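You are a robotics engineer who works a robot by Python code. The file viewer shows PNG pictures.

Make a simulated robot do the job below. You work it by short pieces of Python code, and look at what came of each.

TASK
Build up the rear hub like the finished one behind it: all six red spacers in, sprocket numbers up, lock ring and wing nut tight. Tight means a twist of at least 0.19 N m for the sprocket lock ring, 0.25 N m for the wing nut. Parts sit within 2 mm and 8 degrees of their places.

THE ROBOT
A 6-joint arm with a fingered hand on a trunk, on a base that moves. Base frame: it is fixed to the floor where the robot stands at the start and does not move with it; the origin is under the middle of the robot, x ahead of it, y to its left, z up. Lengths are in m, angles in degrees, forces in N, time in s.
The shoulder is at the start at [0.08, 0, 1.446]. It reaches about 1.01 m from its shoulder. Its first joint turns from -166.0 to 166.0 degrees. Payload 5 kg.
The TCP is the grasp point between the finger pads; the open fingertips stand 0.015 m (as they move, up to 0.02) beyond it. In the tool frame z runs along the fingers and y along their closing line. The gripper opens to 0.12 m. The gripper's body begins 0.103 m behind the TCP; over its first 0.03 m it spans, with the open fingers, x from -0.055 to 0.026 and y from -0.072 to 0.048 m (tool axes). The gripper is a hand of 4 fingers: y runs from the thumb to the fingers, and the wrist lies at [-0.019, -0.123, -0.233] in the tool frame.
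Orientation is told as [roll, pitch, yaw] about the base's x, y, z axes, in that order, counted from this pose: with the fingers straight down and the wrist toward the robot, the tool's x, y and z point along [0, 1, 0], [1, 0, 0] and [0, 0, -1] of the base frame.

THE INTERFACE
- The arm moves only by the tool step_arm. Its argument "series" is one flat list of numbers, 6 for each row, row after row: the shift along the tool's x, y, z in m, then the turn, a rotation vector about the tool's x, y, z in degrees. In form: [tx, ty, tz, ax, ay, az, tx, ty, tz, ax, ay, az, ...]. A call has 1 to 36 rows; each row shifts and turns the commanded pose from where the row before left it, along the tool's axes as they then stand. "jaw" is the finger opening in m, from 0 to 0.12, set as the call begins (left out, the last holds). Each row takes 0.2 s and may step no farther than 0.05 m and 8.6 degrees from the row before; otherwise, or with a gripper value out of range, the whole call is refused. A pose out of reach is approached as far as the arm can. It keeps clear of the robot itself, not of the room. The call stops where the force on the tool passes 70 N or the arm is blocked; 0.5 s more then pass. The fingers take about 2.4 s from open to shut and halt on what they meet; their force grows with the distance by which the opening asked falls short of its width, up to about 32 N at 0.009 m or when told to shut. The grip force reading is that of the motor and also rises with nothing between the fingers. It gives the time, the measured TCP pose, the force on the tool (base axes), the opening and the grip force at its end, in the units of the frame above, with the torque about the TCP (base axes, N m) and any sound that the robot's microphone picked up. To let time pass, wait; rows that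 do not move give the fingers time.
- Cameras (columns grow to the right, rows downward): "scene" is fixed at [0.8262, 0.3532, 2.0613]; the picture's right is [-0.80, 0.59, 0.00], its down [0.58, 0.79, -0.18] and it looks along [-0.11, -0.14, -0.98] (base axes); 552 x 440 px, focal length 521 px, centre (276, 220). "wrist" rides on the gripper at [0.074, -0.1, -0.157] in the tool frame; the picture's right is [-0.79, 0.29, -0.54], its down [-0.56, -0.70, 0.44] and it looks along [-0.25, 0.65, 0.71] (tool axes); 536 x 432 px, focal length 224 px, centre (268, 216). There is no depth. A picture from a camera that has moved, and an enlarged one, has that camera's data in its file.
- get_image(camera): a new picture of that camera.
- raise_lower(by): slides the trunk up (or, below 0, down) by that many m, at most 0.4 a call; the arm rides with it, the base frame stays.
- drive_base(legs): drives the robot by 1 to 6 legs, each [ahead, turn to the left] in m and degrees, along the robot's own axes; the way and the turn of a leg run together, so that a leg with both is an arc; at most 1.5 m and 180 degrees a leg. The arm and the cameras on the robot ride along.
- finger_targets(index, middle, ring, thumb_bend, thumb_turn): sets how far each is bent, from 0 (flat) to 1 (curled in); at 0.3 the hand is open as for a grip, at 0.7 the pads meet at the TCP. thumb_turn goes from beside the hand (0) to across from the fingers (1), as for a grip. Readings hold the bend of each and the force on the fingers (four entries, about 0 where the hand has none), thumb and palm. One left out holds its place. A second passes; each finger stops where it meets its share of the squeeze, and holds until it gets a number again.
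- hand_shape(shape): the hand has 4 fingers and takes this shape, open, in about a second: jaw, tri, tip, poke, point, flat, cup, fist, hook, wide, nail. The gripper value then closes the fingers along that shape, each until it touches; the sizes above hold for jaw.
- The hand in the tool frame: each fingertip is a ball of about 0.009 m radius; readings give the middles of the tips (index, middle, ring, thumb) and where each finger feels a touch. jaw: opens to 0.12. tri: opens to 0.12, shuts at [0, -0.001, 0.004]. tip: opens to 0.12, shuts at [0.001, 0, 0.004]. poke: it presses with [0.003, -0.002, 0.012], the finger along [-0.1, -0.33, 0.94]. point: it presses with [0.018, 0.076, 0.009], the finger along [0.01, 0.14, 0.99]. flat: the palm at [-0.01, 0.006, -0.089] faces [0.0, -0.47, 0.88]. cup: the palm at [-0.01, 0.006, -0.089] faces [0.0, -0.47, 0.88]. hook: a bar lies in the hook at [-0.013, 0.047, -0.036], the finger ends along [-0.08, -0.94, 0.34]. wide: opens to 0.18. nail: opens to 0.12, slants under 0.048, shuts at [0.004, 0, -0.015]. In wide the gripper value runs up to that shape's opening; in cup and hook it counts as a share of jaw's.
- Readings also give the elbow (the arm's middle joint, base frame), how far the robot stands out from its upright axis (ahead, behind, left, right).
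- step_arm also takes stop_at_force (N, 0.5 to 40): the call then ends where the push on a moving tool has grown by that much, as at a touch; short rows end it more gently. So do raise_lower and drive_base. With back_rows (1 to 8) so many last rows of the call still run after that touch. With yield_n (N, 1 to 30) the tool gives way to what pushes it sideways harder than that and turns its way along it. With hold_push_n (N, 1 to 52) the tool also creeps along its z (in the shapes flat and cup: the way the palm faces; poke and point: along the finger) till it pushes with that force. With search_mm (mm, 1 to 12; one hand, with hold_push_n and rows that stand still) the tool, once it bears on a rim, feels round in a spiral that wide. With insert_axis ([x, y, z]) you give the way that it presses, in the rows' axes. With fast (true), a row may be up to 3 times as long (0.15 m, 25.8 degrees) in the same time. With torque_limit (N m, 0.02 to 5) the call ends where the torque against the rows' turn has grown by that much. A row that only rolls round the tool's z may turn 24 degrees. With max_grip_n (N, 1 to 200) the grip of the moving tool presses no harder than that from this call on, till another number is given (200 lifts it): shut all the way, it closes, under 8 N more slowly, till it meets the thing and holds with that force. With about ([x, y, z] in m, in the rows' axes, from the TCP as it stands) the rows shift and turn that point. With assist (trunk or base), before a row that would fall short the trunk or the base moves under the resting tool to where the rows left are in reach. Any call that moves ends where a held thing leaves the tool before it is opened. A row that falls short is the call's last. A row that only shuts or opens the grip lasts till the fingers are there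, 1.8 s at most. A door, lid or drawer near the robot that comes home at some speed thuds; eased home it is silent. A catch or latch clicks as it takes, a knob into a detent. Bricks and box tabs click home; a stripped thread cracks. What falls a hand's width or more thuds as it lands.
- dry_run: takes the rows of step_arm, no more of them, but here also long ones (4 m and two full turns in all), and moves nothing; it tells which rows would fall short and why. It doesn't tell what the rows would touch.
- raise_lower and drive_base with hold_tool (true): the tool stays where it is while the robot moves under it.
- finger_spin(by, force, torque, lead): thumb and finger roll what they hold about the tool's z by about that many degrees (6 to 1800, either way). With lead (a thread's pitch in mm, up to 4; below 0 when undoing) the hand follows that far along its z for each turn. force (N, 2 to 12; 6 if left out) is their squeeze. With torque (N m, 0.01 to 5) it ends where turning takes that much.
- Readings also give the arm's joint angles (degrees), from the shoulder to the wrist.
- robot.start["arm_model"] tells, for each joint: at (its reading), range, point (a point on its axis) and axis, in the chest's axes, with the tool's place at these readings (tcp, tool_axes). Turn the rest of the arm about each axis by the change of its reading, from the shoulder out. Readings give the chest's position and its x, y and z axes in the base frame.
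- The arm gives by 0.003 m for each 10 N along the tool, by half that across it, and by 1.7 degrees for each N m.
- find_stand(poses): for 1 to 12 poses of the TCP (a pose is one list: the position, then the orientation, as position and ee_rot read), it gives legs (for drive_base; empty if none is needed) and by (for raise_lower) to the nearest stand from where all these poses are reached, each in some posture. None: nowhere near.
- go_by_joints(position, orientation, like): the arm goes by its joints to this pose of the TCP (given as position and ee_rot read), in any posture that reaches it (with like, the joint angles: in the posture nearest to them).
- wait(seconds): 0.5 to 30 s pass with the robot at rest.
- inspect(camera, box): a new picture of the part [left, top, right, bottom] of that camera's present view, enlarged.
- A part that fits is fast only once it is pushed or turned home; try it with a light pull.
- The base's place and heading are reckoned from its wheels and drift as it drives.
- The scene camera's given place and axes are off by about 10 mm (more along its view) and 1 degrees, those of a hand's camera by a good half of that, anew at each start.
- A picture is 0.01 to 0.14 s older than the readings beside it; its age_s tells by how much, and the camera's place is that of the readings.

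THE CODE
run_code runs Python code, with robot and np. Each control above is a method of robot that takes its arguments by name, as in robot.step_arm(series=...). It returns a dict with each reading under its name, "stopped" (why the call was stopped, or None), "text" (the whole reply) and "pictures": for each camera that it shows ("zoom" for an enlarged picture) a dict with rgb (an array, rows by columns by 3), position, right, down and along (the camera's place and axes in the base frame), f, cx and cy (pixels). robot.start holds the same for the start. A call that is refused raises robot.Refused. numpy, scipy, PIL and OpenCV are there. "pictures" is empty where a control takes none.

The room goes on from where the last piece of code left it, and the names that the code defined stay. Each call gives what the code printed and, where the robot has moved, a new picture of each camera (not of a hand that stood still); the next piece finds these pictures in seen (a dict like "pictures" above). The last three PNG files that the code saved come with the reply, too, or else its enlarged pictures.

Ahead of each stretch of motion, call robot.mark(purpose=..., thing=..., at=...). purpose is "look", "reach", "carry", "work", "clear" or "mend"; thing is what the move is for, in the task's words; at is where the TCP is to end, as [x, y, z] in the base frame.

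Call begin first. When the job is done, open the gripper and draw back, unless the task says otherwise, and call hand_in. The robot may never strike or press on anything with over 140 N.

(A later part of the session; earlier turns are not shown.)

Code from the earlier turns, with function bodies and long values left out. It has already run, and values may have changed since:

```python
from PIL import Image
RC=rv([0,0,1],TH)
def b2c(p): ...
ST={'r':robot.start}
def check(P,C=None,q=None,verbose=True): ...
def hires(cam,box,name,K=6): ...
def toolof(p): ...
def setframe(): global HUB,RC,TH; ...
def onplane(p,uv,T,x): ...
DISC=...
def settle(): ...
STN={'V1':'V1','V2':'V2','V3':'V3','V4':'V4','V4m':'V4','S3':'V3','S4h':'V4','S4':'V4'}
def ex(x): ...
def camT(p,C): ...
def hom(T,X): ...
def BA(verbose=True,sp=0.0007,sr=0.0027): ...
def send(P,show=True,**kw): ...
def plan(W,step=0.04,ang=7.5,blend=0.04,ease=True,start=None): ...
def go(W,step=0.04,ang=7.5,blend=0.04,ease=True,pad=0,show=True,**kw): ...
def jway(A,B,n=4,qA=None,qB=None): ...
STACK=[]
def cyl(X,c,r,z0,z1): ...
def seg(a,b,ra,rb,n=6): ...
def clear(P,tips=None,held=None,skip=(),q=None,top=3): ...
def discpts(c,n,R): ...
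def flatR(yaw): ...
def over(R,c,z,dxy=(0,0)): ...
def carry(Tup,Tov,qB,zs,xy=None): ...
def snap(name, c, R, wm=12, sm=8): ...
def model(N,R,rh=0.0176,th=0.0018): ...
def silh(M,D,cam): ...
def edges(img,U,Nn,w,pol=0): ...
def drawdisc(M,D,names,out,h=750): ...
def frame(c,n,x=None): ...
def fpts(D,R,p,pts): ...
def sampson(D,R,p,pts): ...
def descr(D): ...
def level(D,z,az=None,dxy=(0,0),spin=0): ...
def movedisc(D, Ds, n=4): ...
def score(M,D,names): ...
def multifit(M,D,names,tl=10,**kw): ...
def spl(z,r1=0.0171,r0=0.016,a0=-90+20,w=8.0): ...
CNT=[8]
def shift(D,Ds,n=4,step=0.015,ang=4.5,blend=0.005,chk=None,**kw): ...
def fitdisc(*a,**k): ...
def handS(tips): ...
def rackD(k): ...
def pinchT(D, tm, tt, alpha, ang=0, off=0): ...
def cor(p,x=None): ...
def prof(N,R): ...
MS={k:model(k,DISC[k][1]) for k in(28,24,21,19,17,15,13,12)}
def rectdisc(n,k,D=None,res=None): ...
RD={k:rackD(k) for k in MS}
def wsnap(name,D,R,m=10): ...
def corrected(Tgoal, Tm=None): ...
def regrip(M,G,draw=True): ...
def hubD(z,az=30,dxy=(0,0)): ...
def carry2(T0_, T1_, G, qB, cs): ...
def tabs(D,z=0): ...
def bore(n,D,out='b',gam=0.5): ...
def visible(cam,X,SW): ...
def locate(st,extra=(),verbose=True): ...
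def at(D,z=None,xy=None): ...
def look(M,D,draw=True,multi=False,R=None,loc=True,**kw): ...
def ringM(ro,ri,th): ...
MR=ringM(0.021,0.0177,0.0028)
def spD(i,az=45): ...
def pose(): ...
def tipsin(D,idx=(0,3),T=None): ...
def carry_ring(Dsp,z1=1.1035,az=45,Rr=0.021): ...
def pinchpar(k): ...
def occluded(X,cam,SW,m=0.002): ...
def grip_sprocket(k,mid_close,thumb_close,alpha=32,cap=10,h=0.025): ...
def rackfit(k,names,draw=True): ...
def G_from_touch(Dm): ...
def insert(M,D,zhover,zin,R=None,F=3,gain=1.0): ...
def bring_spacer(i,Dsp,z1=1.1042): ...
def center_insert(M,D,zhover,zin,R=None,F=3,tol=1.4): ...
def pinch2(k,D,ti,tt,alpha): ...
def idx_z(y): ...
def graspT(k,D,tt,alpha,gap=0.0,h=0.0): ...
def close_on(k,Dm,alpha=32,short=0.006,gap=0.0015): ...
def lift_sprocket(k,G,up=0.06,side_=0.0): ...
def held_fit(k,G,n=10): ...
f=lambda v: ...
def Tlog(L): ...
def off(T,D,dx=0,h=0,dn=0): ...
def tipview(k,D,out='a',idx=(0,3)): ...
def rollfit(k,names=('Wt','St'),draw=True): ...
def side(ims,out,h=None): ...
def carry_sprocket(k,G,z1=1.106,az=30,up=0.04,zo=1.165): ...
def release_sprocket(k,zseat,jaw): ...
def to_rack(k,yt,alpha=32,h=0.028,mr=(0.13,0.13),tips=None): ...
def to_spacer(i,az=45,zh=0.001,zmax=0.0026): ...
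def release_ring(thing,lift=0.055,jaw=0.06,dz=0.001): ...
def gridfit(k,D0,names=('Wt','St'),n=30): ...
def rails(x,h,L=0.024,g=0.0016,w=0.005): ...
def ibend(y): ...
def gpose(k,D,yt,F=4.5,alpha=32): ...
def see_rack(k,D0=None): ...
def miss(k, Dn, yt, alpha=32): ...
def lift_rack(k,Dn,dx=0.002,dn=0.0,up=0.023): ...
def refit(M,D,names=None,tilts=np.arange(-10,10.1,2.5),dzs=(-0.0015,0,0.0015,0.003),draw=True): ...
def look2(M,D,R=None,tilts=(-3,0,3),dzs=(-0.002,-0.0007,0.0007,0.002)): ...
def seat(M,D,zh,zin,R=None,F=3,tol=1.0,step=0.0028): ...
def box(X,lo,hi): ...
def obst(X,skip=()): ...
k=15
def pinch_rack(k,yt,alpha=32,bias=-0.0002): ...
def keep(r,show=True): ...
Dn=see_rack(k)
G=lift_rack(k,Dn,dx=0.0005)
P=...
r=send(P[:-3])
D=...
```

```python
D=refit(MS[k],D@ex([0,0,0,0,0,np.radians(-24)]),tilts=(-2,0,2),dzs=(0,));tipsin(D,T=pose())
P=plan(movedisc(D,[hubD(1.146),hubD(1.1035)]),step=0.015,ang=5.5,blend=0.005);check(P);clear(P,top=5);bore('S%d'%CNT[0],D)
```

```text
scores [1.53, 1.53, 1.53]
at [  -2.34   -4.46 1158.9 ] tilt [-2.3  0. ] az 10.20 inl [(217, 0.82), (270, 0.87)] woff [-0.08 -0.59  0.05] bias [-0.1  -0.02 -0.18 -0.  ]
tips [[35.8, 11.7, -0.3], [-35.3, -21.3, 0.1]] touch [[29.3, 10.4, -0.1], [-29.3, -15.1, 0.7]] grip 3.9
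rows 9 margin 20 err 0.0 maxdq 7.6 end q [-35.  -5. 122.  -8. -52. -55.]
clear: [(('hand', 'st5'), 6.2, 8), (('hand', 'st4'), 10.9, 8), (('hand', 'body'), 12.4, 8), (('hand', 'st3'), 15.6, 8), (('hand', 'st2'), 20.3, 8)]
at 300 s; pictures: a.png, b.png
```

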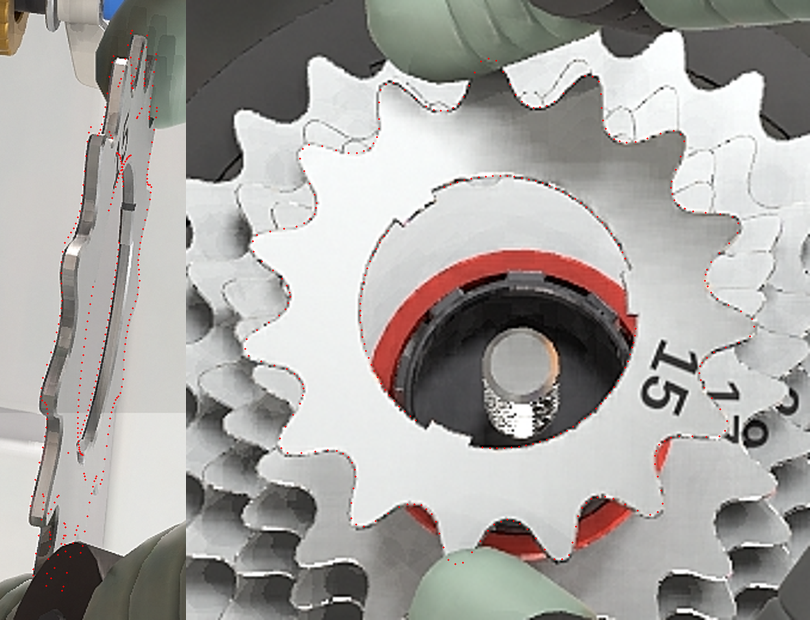

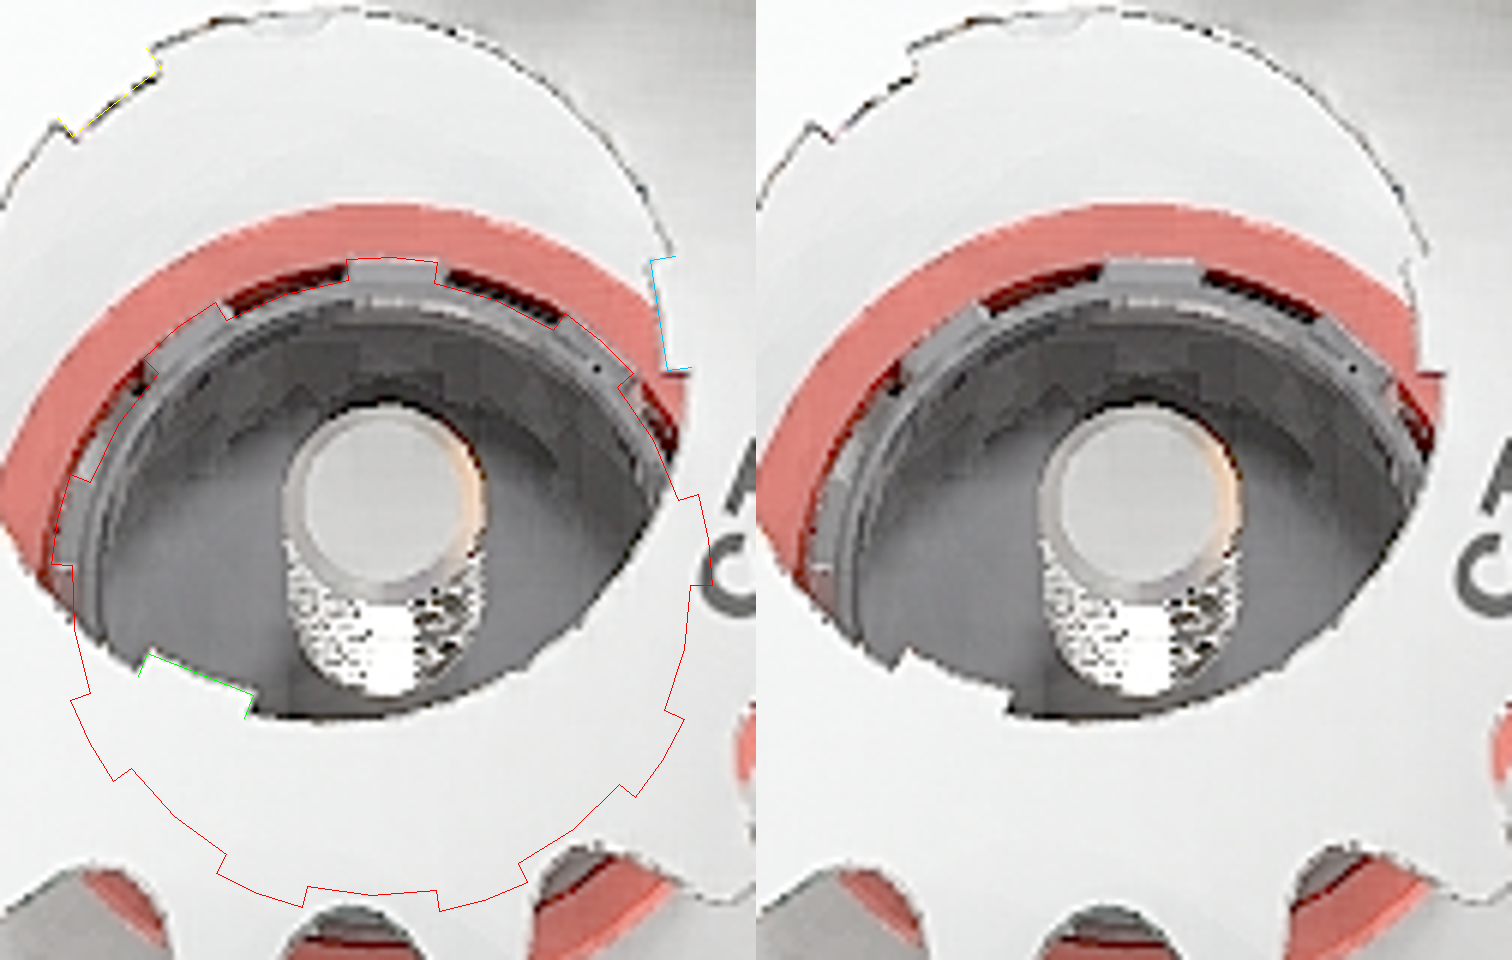

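```python
D=shift(D,[hubD(1.146),hubD(1.1035)],ang=5.5);D=look2(MS[k],D);Image.open('a.png').save('c.png')
if D[2,2]>np.cos(np.radians(2.5)) and abs(np.degrees(np.arctan2(*(RC.T@D[:3,0])[1::-1]))-30)<1.2: D=seat(MS[k],D,1.1015,1.097,step=0.002)
```

```text
t 301.8 pos [0.7746, 0.2642, 1.1095] cart [0.0079 0.0061 1.1095] rot [-54.0, -5.8, 73.2] F [-0.5, -0.2, 0.0] T [0.0, -0.01, -0.02] w 0.0634 ff [3.9, 0.0, 0.0, 0.0, 3.9, 0.1]  
   err mm [ 0.2 -0.3  1. ] deg [ 0.32 -0.12 -0.09]
scores [1.64, 1.64, 1.53, 1.53, 1.52]
at [  -0.35   -0.35 1102.96] tilt [-0.1   0.05] az 30.00 inl [(223, 0.79), (267, 0.95)] woff [ 0.06 -0.33  0.02] bias [-0.1   0.07 -0.24  0.07]
t 303.1 pos [0.7758, 0.265, 1.1021] cart [0.0093 0.0063 1.1021] rot [-54.0, -5.8, 73.2] F [-0.1, -0.1, -0.8] T [0.01, 0.01, -0.02] w 0.0634 ff [3.9, 0.1, 0.0, 0.0, 3.8, 0.0]  
   err mm [ 1.2 -0.4 -0.4] deg [ 0.32 -0.12 -0.09]
scores [1.58, 1.57, 1.57, 1.53, 1.49]
at [  -0.13   -0.14 1096.55] tilt [-0.38  0.33] az 29.87 inl [(177, 0.86), (265, 0.97)] woff [ 0.06 -0.28  0.  ] bias [-0.27  0.07 -0.32 -0.06]
tips [[36.8, 10.9, -0.2], [-34.3, -21.9, 0.0]] touch [[30.4, 9.7, -0.3], [-27.3, -16.3, 1.2]] grip 3.1
at 303 s; pictures: scene, wrist, c.png, a.png
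```

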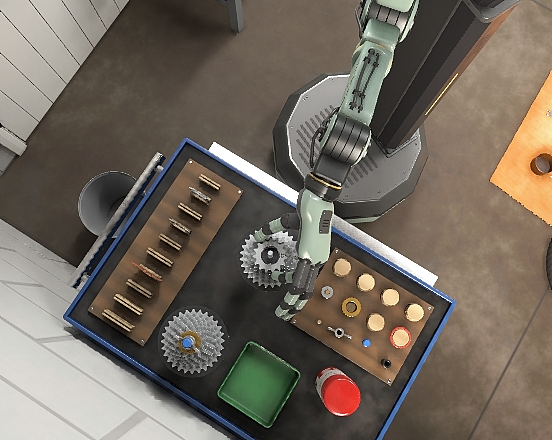

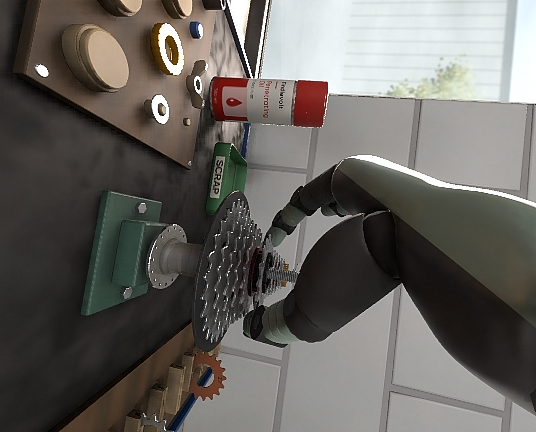

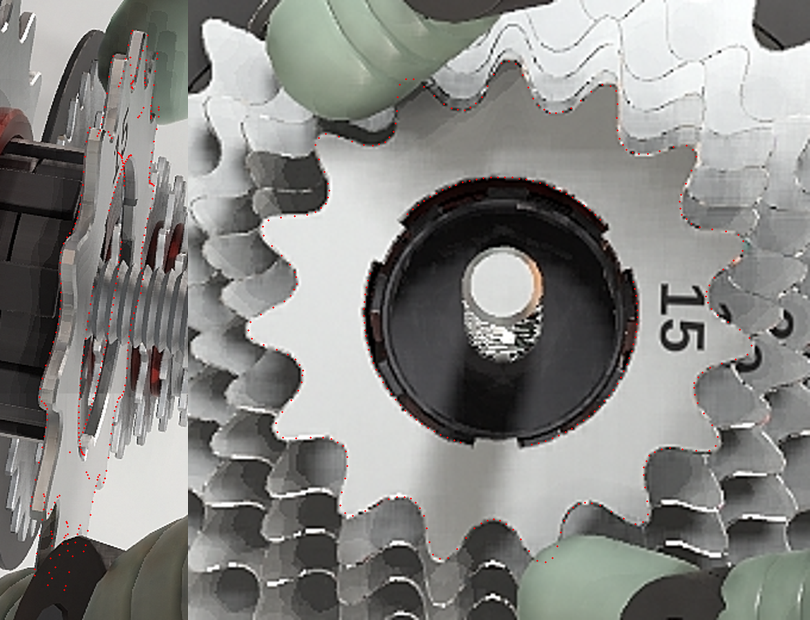

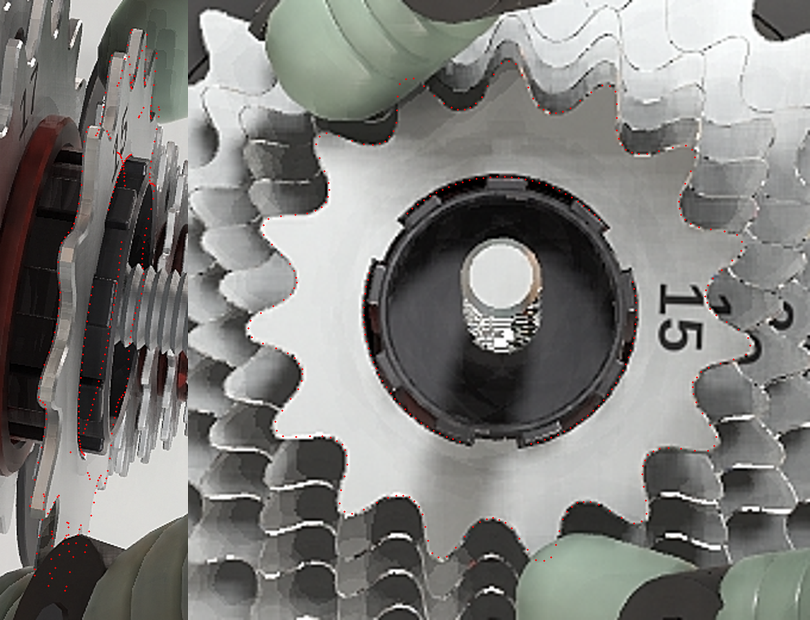

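```python
hires('wrist',[130,0,240,140],'Wp4');STN['Wp4']='W%d'%CNT[0]
D=release_sprocket(15,1.0906,0.098)
if abs(b2c(D[:3,3])[2]-1.0906)<0.0007 and D[2,2]>0.9995: Dsp=to_spacer(5,zh=0.0018,zmax=0.0031)
```

```text
t 304.8 pos [0.7757, 0.2649, 1.1023] cart [0.0092 0.0063 1.1023] rot [-54.0, -5.8, 73.2] F [-0.9, -0.9, 0.7] T [0.01, 0.0, 0.02] w 0.1037 ff [0.1, 0.1, 0.0, 0.1, 0.1, 0.0]  
jaw [[0.0072, 0.058, 0.0047], [-0.0145, 0.0703, 0.0049], [-0.0368, 0.0704, -0.0001], [-0.0005, -0.0593, 0.0039]]
locate ['b1', 'b4', 'hL', 'hR'] res 0.9 d mm [-0.55  0.88 -0.63]
at [   0.12    0.19 1090.41] tilt [ 0.06 -0.04] az 30.45 inl [(202, 0.87), (269, 0.98)] woff [ 0.07 -0.24 -0.  ] bias [-0.23  0.13 -0.23 -0.01]
clear: [(('hand', 'st6'), 9.4, 0), (('hand', 'st5'), 9.9, 0), (('hand', 'st4'), 12.4, 0)]
rows 20 margin 21 err 0.0 maxdq 4.6 end q [-73.  17.  82. -49. -62.   6.]
clear: [(('hand', 'st6'), 23.1, 0), (('hand', 'table'), 24.6, 14), (('hand', 'st5'), 24.8, 0)]
t 306.2 pos [0.7313, 0.2973, 1.125] cart [-0.0191  0.0534  1.125 ] rot [-54.0, -5.8, 73.2] F [-0.2, -0.2, -0.3] T [0.03, 0.0, -0.03] w 0.0987 ff [0.0, 0.0, 0.0, 0.0, 0.0, 0.1]  
   err mm [ 0.3 -1.   0.5] deg [ 0.32 -0.12 -0.09]
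t 309.7 pos [0.642, 0.5351, 1.0072] cart [-0.0089  0.3072  1.0072] rot [-44.6, -6.6, 63.5] F [-0.7, 0.1, -0.3] T [0.0, 0.0, 0.03] w 0.0528 ff [0.1, 0.0, 0.1, 0.0, 0.1, 0.0]  
   err mm [-0.3 -0.  -0.1] deg [ 0.2  -0.14  0.02]
jaw [[0.0078, 0.0368, 0.0046], [-0.0136, 0.0357, 0.0054], [-0.0353, 0.0371, -0.0002], [-0.0007, -0.0371, 0.0041]]
t 311.1 pos [0.6433, 0.5358, 0.9879] cart [-0.0075  0.3073  0.9879] rot [-44.6, -6.6, 63.4] F [-0.6, -0.5, -0.2] T [-0.02, 0.02, 0.0] w 0.0528 ff [0.0, 0.1, 0.1, 0.1, 0.0, 0.0]  
   err mm [ 1.3 -1.   0.8] deg [ 0.2  -0.14 -0.08]
tips [[37.2, -0.8, 3.9], [-37.1, -0.8, 1.8]] touch [] grip 0.1
t 312.4 pos [0.6431, 0.5353, 0.9879] cart [-0.0079  0.307   0.9879] rot [-44.6, -6.6, 63.4] F [-0.6, -0.8, -0.3] T [-0.01, -0.03, -0.03] w 0.0363 ff [1.2, 0.0, 0.0, 0.1, 2.7, 0.1]  
tips [[29.5, -0.5, 1.9], [-29.6, -1.0, 1.7]] touch [[21.6, 0.6, 1.6], [-21.0, 0.3, 2.6]] grip 2.7
at 312 s; pictures: scene, wrist, a.png, b.png
```

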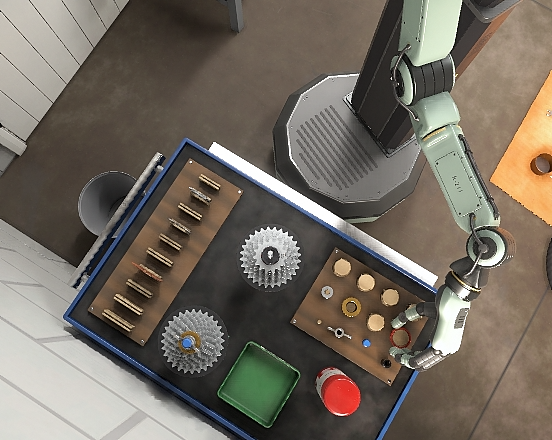

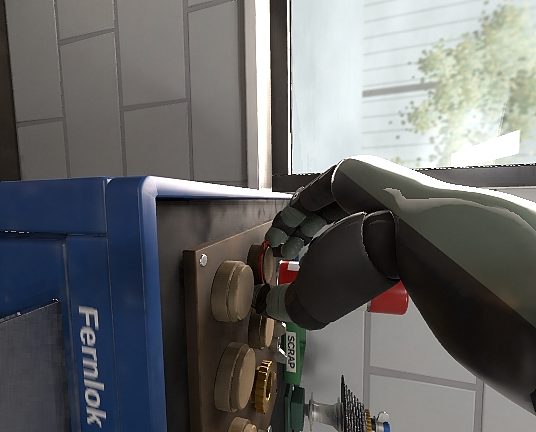

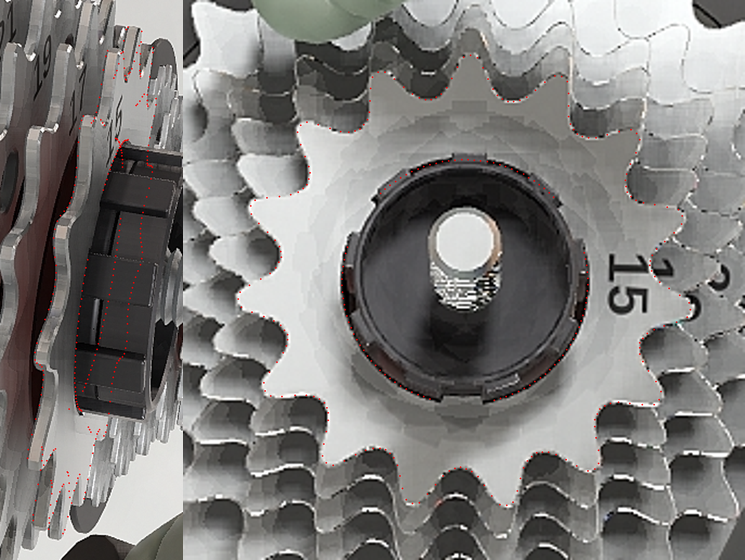

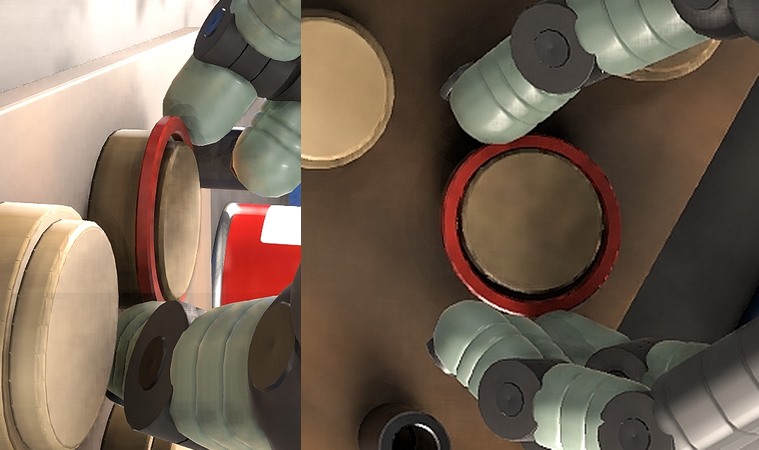

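```python
D=bring_spacer(5,Dsp,z1=1.1042);D=refit(MR,D,tilts=(-4,0,4),dzs=(-0.0015,0,0.0015));tipsin(D,T=pose())
```

```text
rows 20 margin 17 err 0.0 maxdq 5.3 end q [-36.  -2. 124. -12. -63. -42.]
clear: [(('held', 'axle'), 22.3, 14), (('hand', 'axle'), 22.4, 14), (('hand', 'table'), 27.6, 0)]
t 316.9 pos [0.7705, 0.2519, 1.1133] cart [-0.0007 -0.0037  1.1133] rot [-45.0, -6.5, 63.2] F [-0.1, 0.5, 0.9] T [-0.06, 0.04, -0.04] w 0.0359 ff [3.9, 0.1, 0.0, 0.1, 4.1, 0.0]  
   err mm [-0.2 -2.8  0.7] deg [-0.31 -0.24 -0.27]
[[0.0084, 0.028, 0.0045], [-0.0137, 0.0258, 0.0046], [-0.0349, 0.0228, -0.0004], [0.0012, -0.0271, 0.0028]] 5.4
locate ['b1', 'b4', 'hL', 'hR'] res 1.3 d mm [-0.18  0.59  0.53]
at [  -0.06   -2.46 1104.49] tilt [2.21 0.86] az 44.64 inl [(175, 0.89), (186, 0.93)] woff [ 0.    0.12 -0.01] bias [ 0.06  0.1  -0.02 -0.21]
scores [1.54, 1.53, 1.53, 1.53, 1.4]
at [  -0.05   -2.45 1104.49] tilt [2.21 0.85] az 44.64 inl [(175, 0.89), (187, 0.93)] woff [ 0.    0.11 -0.01] bias [ 0.05  0.1  -0.02 -0.21]
tips [[26.7, -0.2, 3.6], [-28.9, 0.1, 1.4]] touch [[20.5, -0.4, 2.3], [-21.4, 0.7, 1.6]] grip 5.4
at 317 s; pictures: scene, wrist, a.png
```

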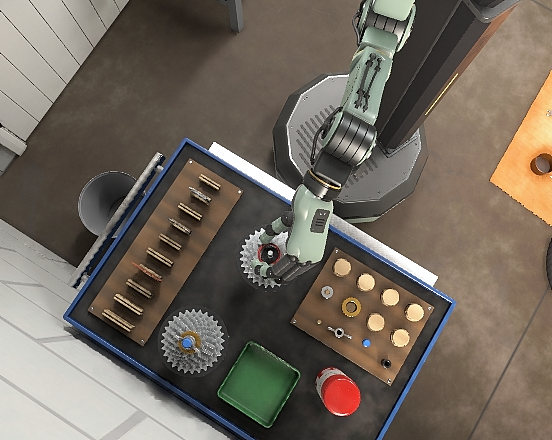

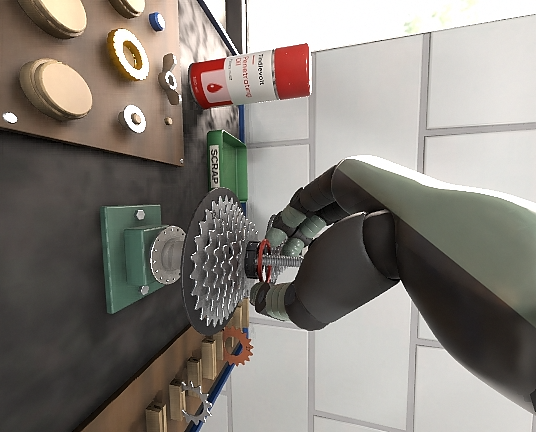

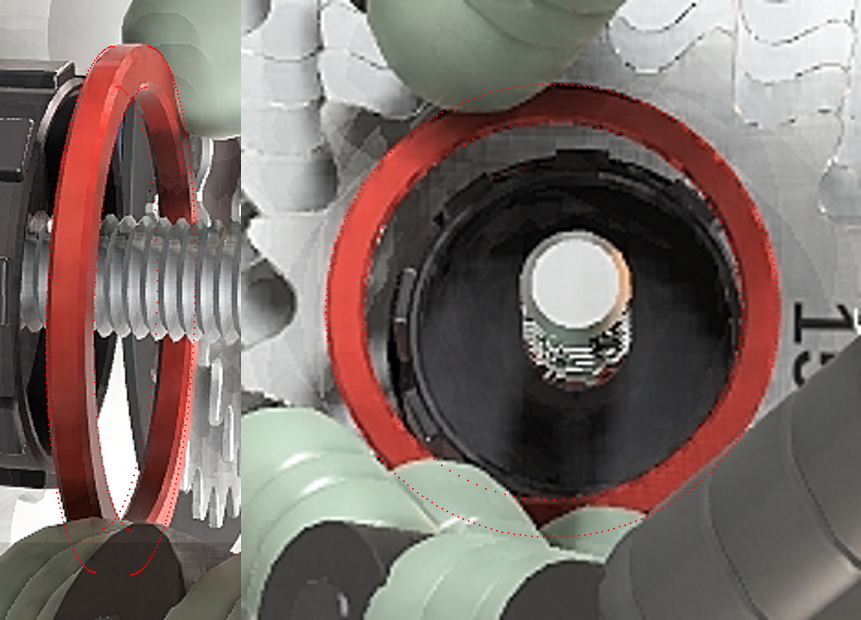

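```python
D=seat(MR,D,1.1027,1.0984,R=0.03,F=2.5,tol=0.9,step=0.002)
```

```text
t 317.6 pos [0.7698, 0.2545, 1.1121] cart [-0.0003 -0.001   1.1121] rot [-45.0, -6.5, 63.2] F [-0.1, 0.4, -0.1] T [-0.02, 0.03, 0.0] w 0.0359 ff [3.9, 0.0, 0.1, 0.0, 4.1, 0.0]  
   err mm [ 0.2 -2.4  0.5] deg [-0.31 -0.24 -0.27]
scores [1.5, 1.5, 1.5, 1.5, 1.5]
at [   1.05    0.62 1103.09] tilt [2.31 0.58] az 44.74 inl [(199, 0.87), (190, 0.86)] woff [ 0.05 -0.14  0.01] bias [ 0.07  0.16 -0.02 -0.34]
t 318.2 pos [0.7678, 0.2552, 1.1118] cart [-0.0019  0.0004  1.1118] rot [-45.0, -6.5, 63.2] F [-0.1, -0.3, 0.2] T [0.02, 0.0, 0.01] w 0.0359 ff [3.9, 0.0, 0.0, 0.0, 4.1, 0.0]  
   err mm [-0.5 -0.4  0.2] deg [-0.31 -0.24 -0.27]
scores [1.49, 1.49, 1.48, 1.48, 1.48]
at [  -0.21    0.86 1102.84] tilt [1.85 0.17] az 44.42 inl [(176, 0.81), (191, 0.86)] woff [ 0.01 -0.09  0.01] bias [ 0.06  0.1  -0.07 -0.12]
t 319.5 pos [0.7695, 0.2535, 1.1073] cart [-0.001  -0.0018  1.1073] rot [-45.0, -6.5, 63.2] F [0.2, -0.3, 0.4] T [0.03, -0.04, 0.0] w 0.036 ff [4.5, 0.1, 0.0, 0.0, 4.1, 0.0]  
   err mm [ 0.2 -1.8  0.1] deg [-0.31 -0.24 -0.27]
scores [1.5, 1.5, 1.49, 1.49, 1.49]
at [   0.51    0.33 1098.98] tilt [2.43 2.  ] az 44.43 inl [(164, 0.88), (207, 0.8)] woff [ 0.04 -0.21  0.01] bias [-0.04  0.21 -0.18 -0.05]
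tips [[24.4, -0.6, 4.4], [-31.1, 0.2, 2.1]] touch [[21.4, -0.3, 0.3], [-22.8, 1.3, 1.2]] grip 4.2
at 319 s; pictures: scene, wrist, a.png
```

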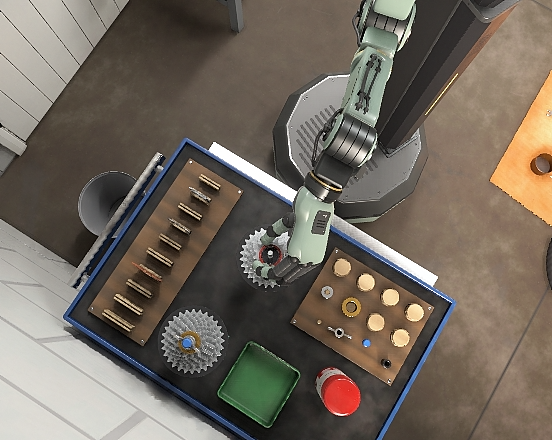

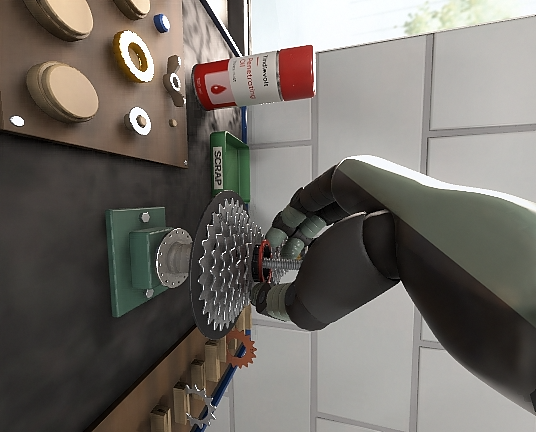

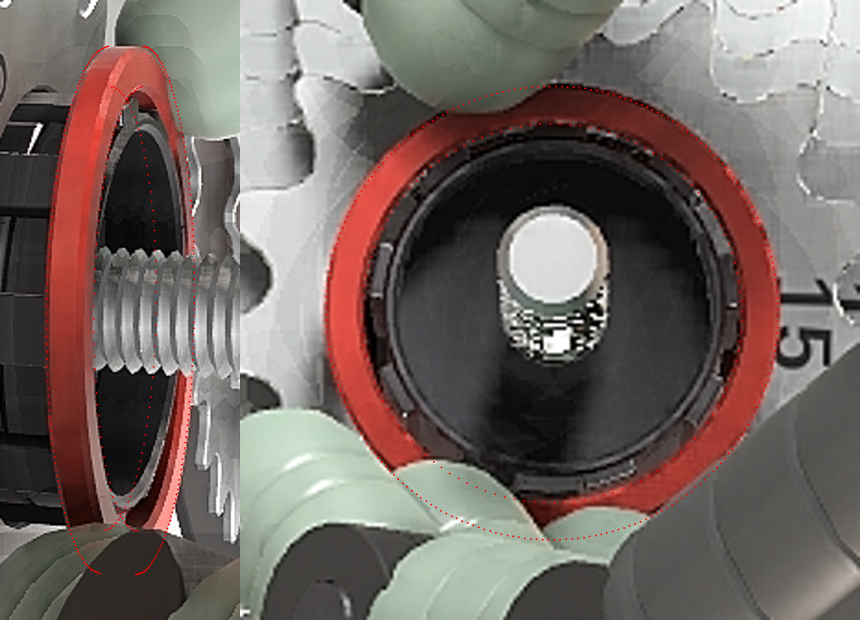

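```python
r=release_ring('red spacer 6',jaw=0.054,dz=0);print(r['fingertips'])
D=look2(MR,hubD(1.0925,45),R=0.03)
```

```text
t 322.3 pos [0.767, 0.2541, 1.161] cart [-0.003  -0.0003  1.161 ] rot [-44.5, -6.7, 63.3] F [0.5, 0.2, 0.0] T [0.0, -0.05, -0.03] w 0.0537 ff [0.0, 0.1, 0.1, 0.0, 0.0, 0.0]  
   err mm [-1.8 -0.2 -1.2] deg [ 0.19 -0.07 -0.11]
[[0.0071, 0.0362, 0.0055], [-0.0143, 0.0361, 0.0043], [-0.0362, 0.0363, 0.0001], [0.0002, -0.0376, 0.0025]]
scores [1.55, 1.55, 1.55, 1.55, 1.54]
at [  -0.26    0.18 1092.46] tilt [ 0.83 -0.05] az 44.92 inl [(227, 0.92), (177, 0.99)] woff [ 0.01 -0.24  0.01] bias [-0.36  0.13 -0.31 -0.01]
at 322 s; pictures: scene, wrist, a.png
```

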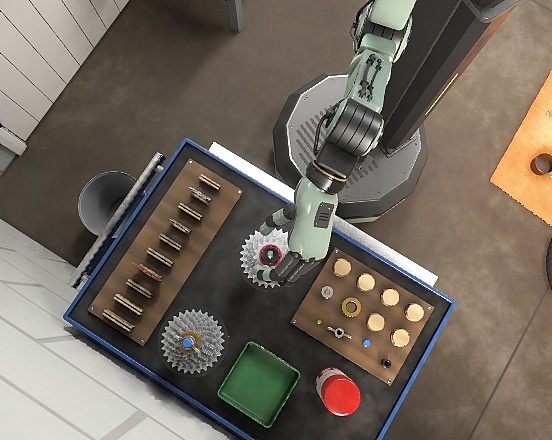

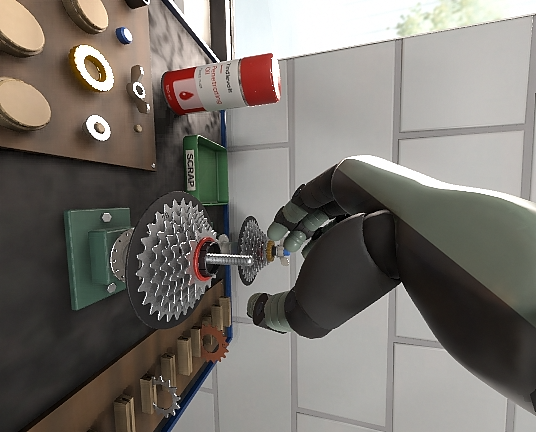

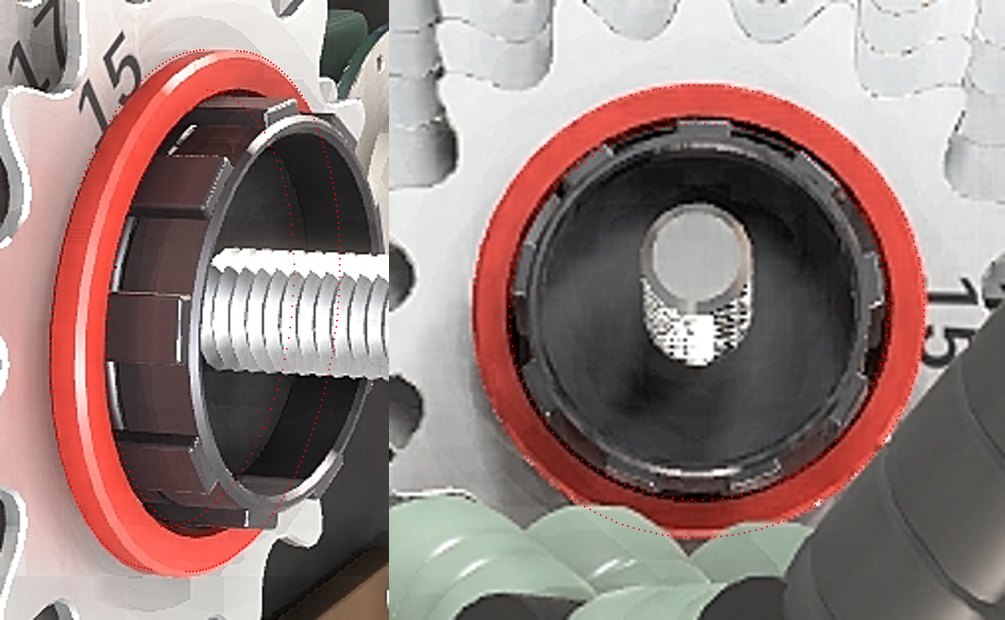

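```python
STACK.append((0.021,1.0928))
_pp=pinchpar
def pinchpar(k): return {13:(6,0.0),12:(4,0.0008)}.get(k) or _pp(k)
def gpose(k,D,yt,F=4.0,alpha=32):
    a,o=pinchpar(k);tt=[-0.0012,yt-F/800,0.0035];L=2*np.sqrt((DISC[k][1]+0.0069)**2-o*o);y=tt[1]+np.sqrt(L*L-0.009**2)
    return pinchT(D,[0.0078,y,0.0047],tt,alpha,a,o),y,F/800+0.001
k=13;YT=-0.0373;P,ib,Tg=to_rack(k,YT)
```

```text
rows 23 margin 18 err 0.0 maxdq 9.1 end q [-24.   9.  98. -44. -82. 104.]
clear: [(('hand', 'rack13'), 10.5, 22), (('hand', 'rails'), 28.9, 22), (('hand', 'axle'), 29.5, 0), (('hand', 'rim'), 35.4, 22)]
clear: [(('hand', 'rack13'), -3.6, 1), (('hand', 'rails'), 3.3, 1), (('hand', 'rim'), 7.1, 1), (('hand', 'table'), 16.2, 0), (('hand', 'rack12'), 23.0, 0)]
index 0.027925636344571493 0.432
at 322 s; pictures: none, as the robot has not moved
```

```python
def pinch_rack(k,yt,alpha=32,bias=0.0,see=None):
    see=see or see_rack
    Dn=see(k);Tm=toolof('Wg')
    if np.linalg.norm(Dn[:3,3]-RD[k][:3,3])>0.003: print('odd fit');return None
    Tg,y,sh=gpose(k,Dn,yt,alpha=alpha)
    B=off(Tg,Dn,-sh-0.004,0.003,bias);C=off(Tg,Dn,-sh+0.0018,0,bias)
    r=send(plan([corrected(B,Tm),corrected(C,Tm)],step=0.012,ang=4,blend=0.003),stop_at_force=3);tipsin(Dn)
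    if r['stopped']: tipview(k,Dn);return None
    Dn=see(k);e,y,sh=miss(k,Dn,yt,alpha)
    if abs(e[2]-bias)>0.0009:
        r=send([off(ST['cmd'],Dn,0,-e[1]*0.5,bias-e[2])],stop_at_force=3);Dn=see(k);e,y,sh=miss(k,Dn,yt,alpha)
    if abs(e[2]-bias)>0.0012: tipview(k,Dn);return None
    r=keep(robot.finger_targets(index=round(ibend(y+0.0005),3)));tipsin(Dn,T=toolof('Wg'));print(r['fingertips'],r.get('mean force'))
    tipview(k,Dn);return Dn
robot.mark(purpose='reach',thing='sprocket 13',at=[float(x) for x in Tg[:3,3]])
r=keep(robot.finger_targets(index=ib,middle=0.13,ring=0.13));print(r['fingertips'])
r=send(P);print(r['fingertips'])
if not r['stopped']: Dn=pinch_rack(k,YT,bias=0.0005)
```

```text
t 323.5 pos [0.7671, 0.2541, 1.1608] cart [-0.0029 -0.0003  1.1608] rot [-44.5, -6.7, 63.2] F [-0.6, -0.4, -0.5] T [-0.01, -0.03, 0.0] w 0.0716 ff [0.1, 0.0, 0.0, 0.0, 0.0, 0.0]  
[[0.0083, 0.0481, 0.0052], [-0.014, 0.0932, -0.0012], [-0.0376, 0.0885, -0.0086], [0.0002, -0.0376, 0.0025]]
t 328.5 pos [0.8753, 0.0879, 1.0256] cart [ 0.0321 -0.1955  1.0256] rot [32.6, -2.7, -73.9] F [0.7, 0.0, 0.2] T [0.02, -0.01, 0.0] w 0.0714 ff [0.0, 0.1, 0.0, 0.1, 0.1, 0.1]  
   err mm [ 0.4 -0.9 -0.3] deg [ 0.21 -0.04 -0.07]
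[[0.0083, 0.0481, 0.0052], [-0.0149, 0.1034, -0.0048], [-0.0388, 0.098, -0.0108], [0.0002, -0.0376, 0.0025]]
seen offset (disc axes) mm 2.3 -0.0 0.4 [0.1 0.3 0.7]
t 330.2 pos [0.8782, 0.0803, 0.9975] cart [ 0.0318 -0.2037  0.9975] rot [32.6, -2.6, -74.0] F [-0.1, 0.0, 0.3] T [0.04, 0.05, 0.01] w 0.0725 ff [0.0, 0.1, 0.1, 0.1, 0.4, 0.0]  
   err mm [ 0.9 -0.9 -0.7] deg [ 0.31 -0.05 -0.17]
tips [[51.0, 3.9, 1.3], [-35.1, -2.4, -1.0]] touch [[-26.6, -1.5, -0.3]] grip 0.5
seen offset (disc axes) mm 3.9 0.8 -0.1 [ 0.4  0.1 -1. ]
hand - plan -6.9 -1.1 0.7
t 331.4 pos [0.878, 0.08, 0.9975] cart [ 0.0315 -0.2039  0.9975] rot [32.5, -2.8, -74.0] F [-0.6, 0.1, -0.2] T [-0.01, 0.0, 0.02] w 0.0557 ff [4.0, 0.1, 0.0, 0.0, 3.9, 0.0]  
tips [[27.8, 2.3, 0.4], [-43.5, -3.6, 0.6]] touch [[20.8, 1.1, 1.0], [-35.7, -3.1, 1.1]] grip 3.5
[[0.0079, 0.0274, 0.0049], [-0.0149, 0.1034, -0.0048], [-0.0388, 0.098, -0.0108], [-0.0008, -0.0436, 0.0027]] [-0.07, 0.01, -0.22]
at 331 s; pictures: scene, wrist, b.png, a.png
```

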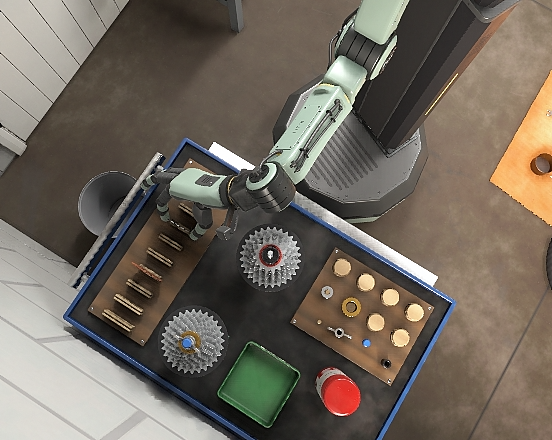

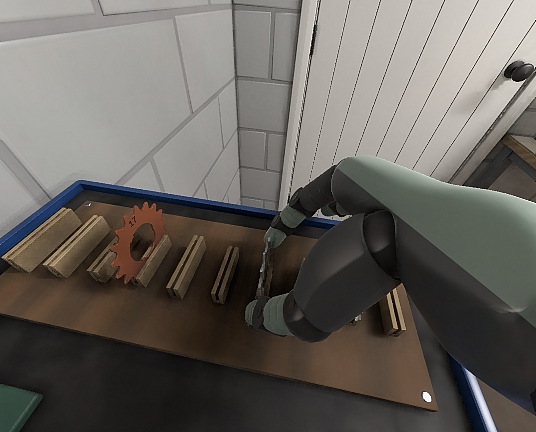

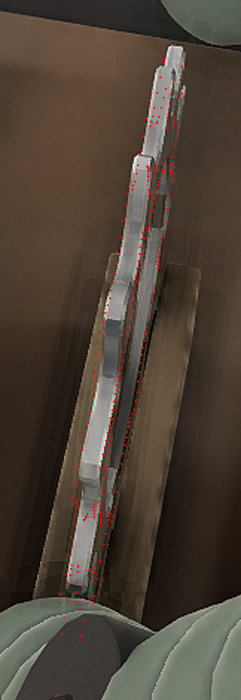

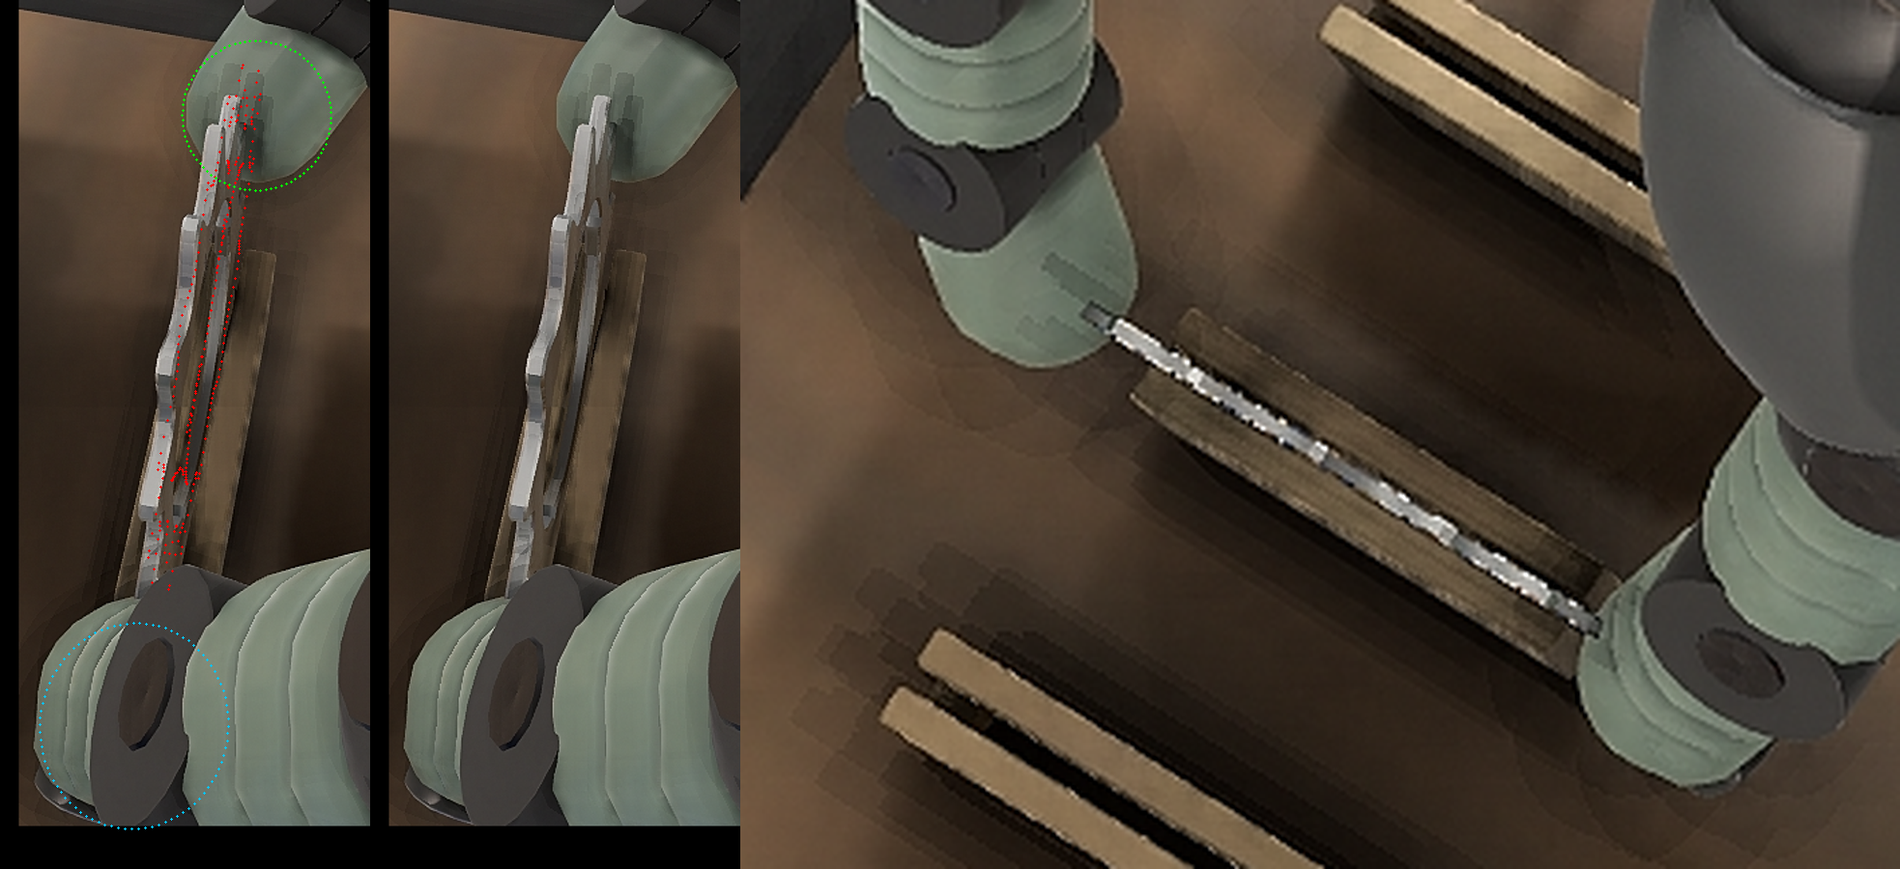

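```python
G=lift_rack(k,Dn,dx=0.0005,dn=-0.0004)
if G is not None: P=carry_sprocket(k,G,up=0.035)
```

```text
t 333.0 pos [0.8774, 0.0799, 1.0204] cart [ 0.0309 -0.2037  1.0204] rot [32.5, -2.8, -74.0] F [0.3, 0.4, -0.1] T [-0.02, -0.03, -0.01] w 0.0558 ff [3.6, 0.0, 0.0, 0.1, 3.6, 0.0]  
   err mm [-0.4 -0.5 -0.8] deg [ 0.12  0.07 -0.17]
[[0.0067, 0.0277, 0.0047], [-0.0149, 0.1034, -0.0048], [-0.0388, 0.098, -0.0108], [-0.0009, -0.0414, 0.0038]] [[0.007, 0.0208, 0.0051], None, None, [0.0, -0.0343, 0.0028]]
rows 26 margin 23 err 0.0 maxdq 8.5 end q [-47.  -2. 117. -42. -58. -24.]
clear: [(('held', 'rails'), 14.5, 0), (('held', 'axle'), 19.9, 22), (('hand', 'axle'), 26.2, 22), (('hand', 'rails'), 32.4, 0)]
at 333 s; pictures: scene, wrist, a.png
```

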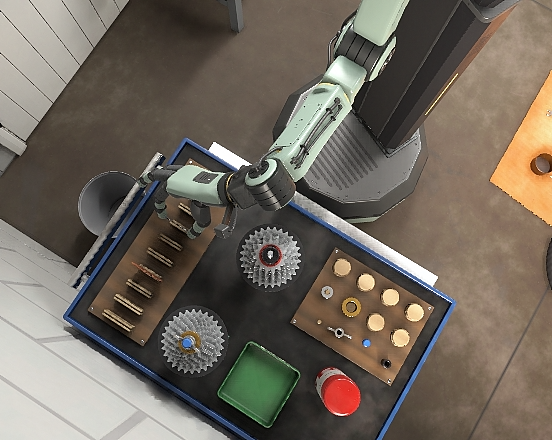

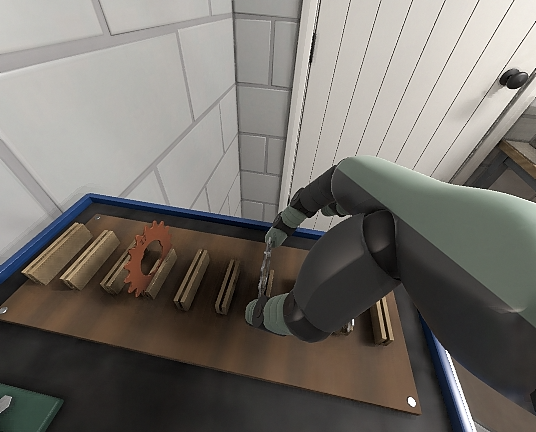

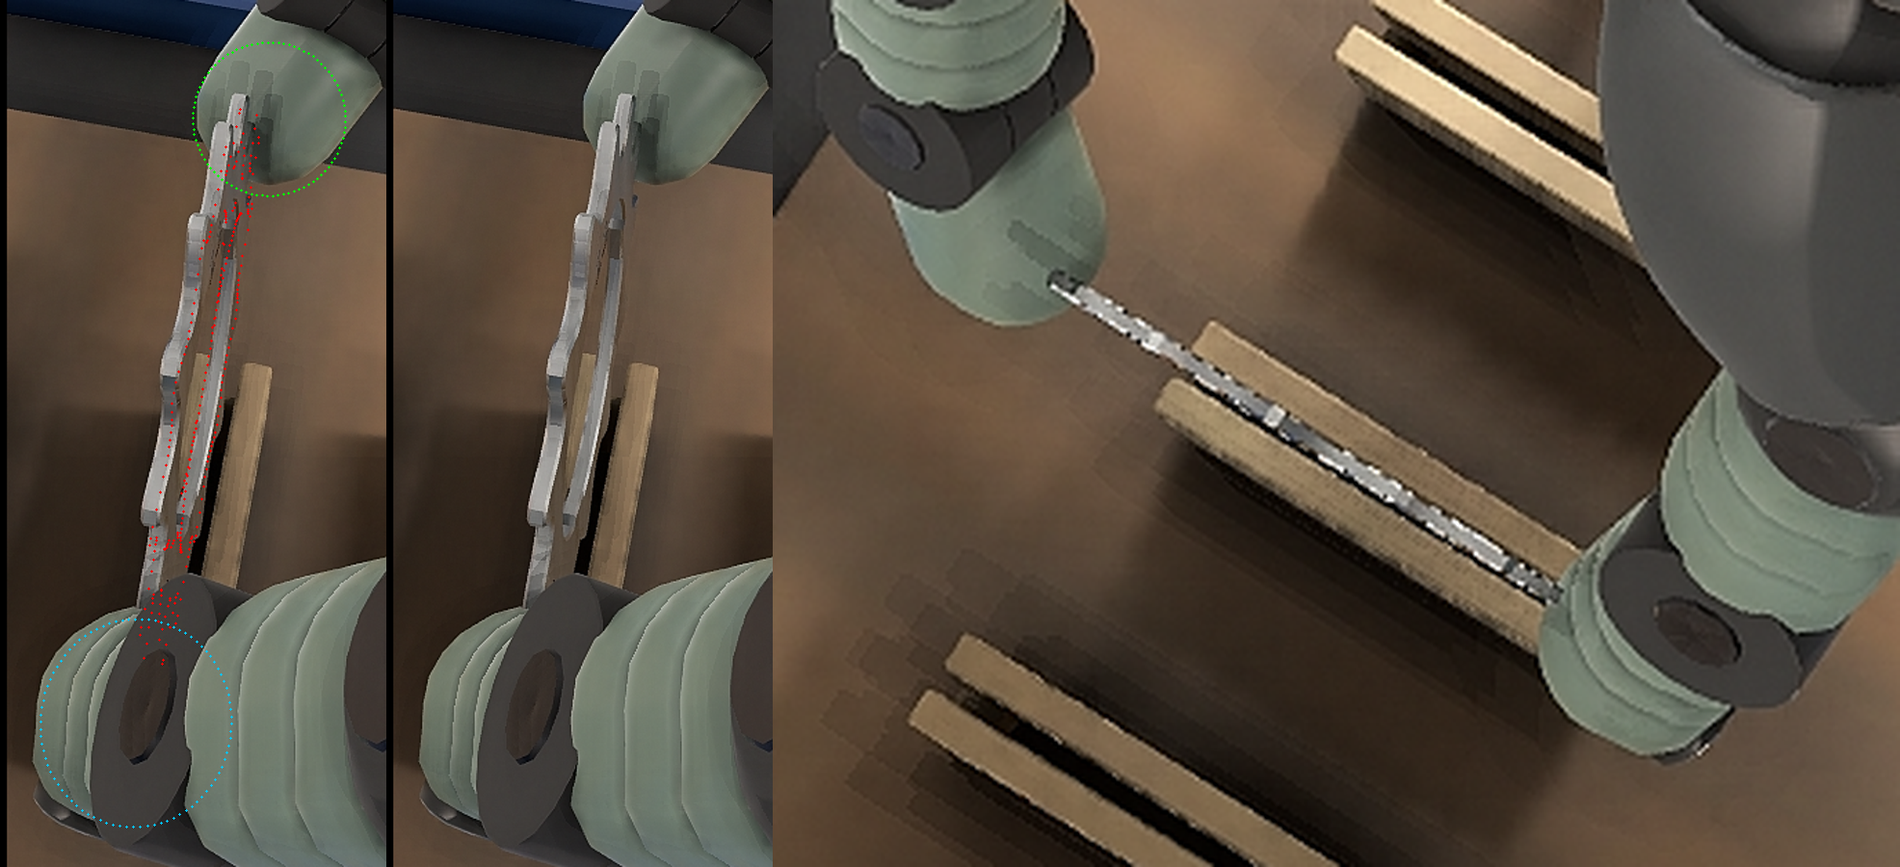

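```python
r=send(P[:-3]);print(r['fingertips'],r['touch'])
if not r['stopped']:
    D=look(MS[k],pose()@G,multi=True,draw=False);D=refit(MS[k],D,tilts=(-5,-2.5,0,2.5,5));tipsin(D,T=pose());bore('S%d'%CNT[0],D)
```

```text
t 338.0 pos [0.7773, 0.2552, 1.1652] cart [ 0.0069 -0.0033  1.1652] rot [-55.6, -8.7, 52.8] F [-0.1, 0.1, -0.2] T [-0.01, 0.01, -0.03] w 0.0559 ff [3.3, 0.1, 0.0, 0.0, 3.3, 0.0]  
   err mm [ 1.1 -1.3  0.9] deg [-0.27 -0.08  0.13]
[[0.0067, 0.0277, 0.0047], [-0.0149, 0.1034, -0.0048], [-0.0388, 0.098, -0.0108], [-0.0009, -0.0414, 0.0038]] [[0.0073, 0.0208, 0.0053], None, None, [0.0014, -0.0338, 0.0026]]
locate ['b4', 'hL'] res 0.5 d mm [ 0.22  1.15 -0.36]
at [   1.4    -6.36 1155.85] tilt [ 0.69 -2.49] az 25.43 inl [(227, 0.55), (248, 0.85)] woff [ 0.    0.05 -0.02] bias [-0.21  0.02  0.02 -0.03]
scores [1.58, 1.58, 1.55, 1.54, 1.54]
at [   1.52   -6.29 1157.14] tilt [-1.92 -1.08] az 25.55 inl [(219, 0.64), (248, 0.84)] woff [-0.   -0.22  0.01] bias [-0.2   0.02 -0.06 -0.17]
tips [[33.5, 1.8, 2.8], [-35.5, -6.9, 1.7]] touch [[26.8, 1.1, 1.2], [-28.0, -4.1, 1.3]] grip 3.0
at 338 s; pictures: scene, wrist, a.png, b.png
```

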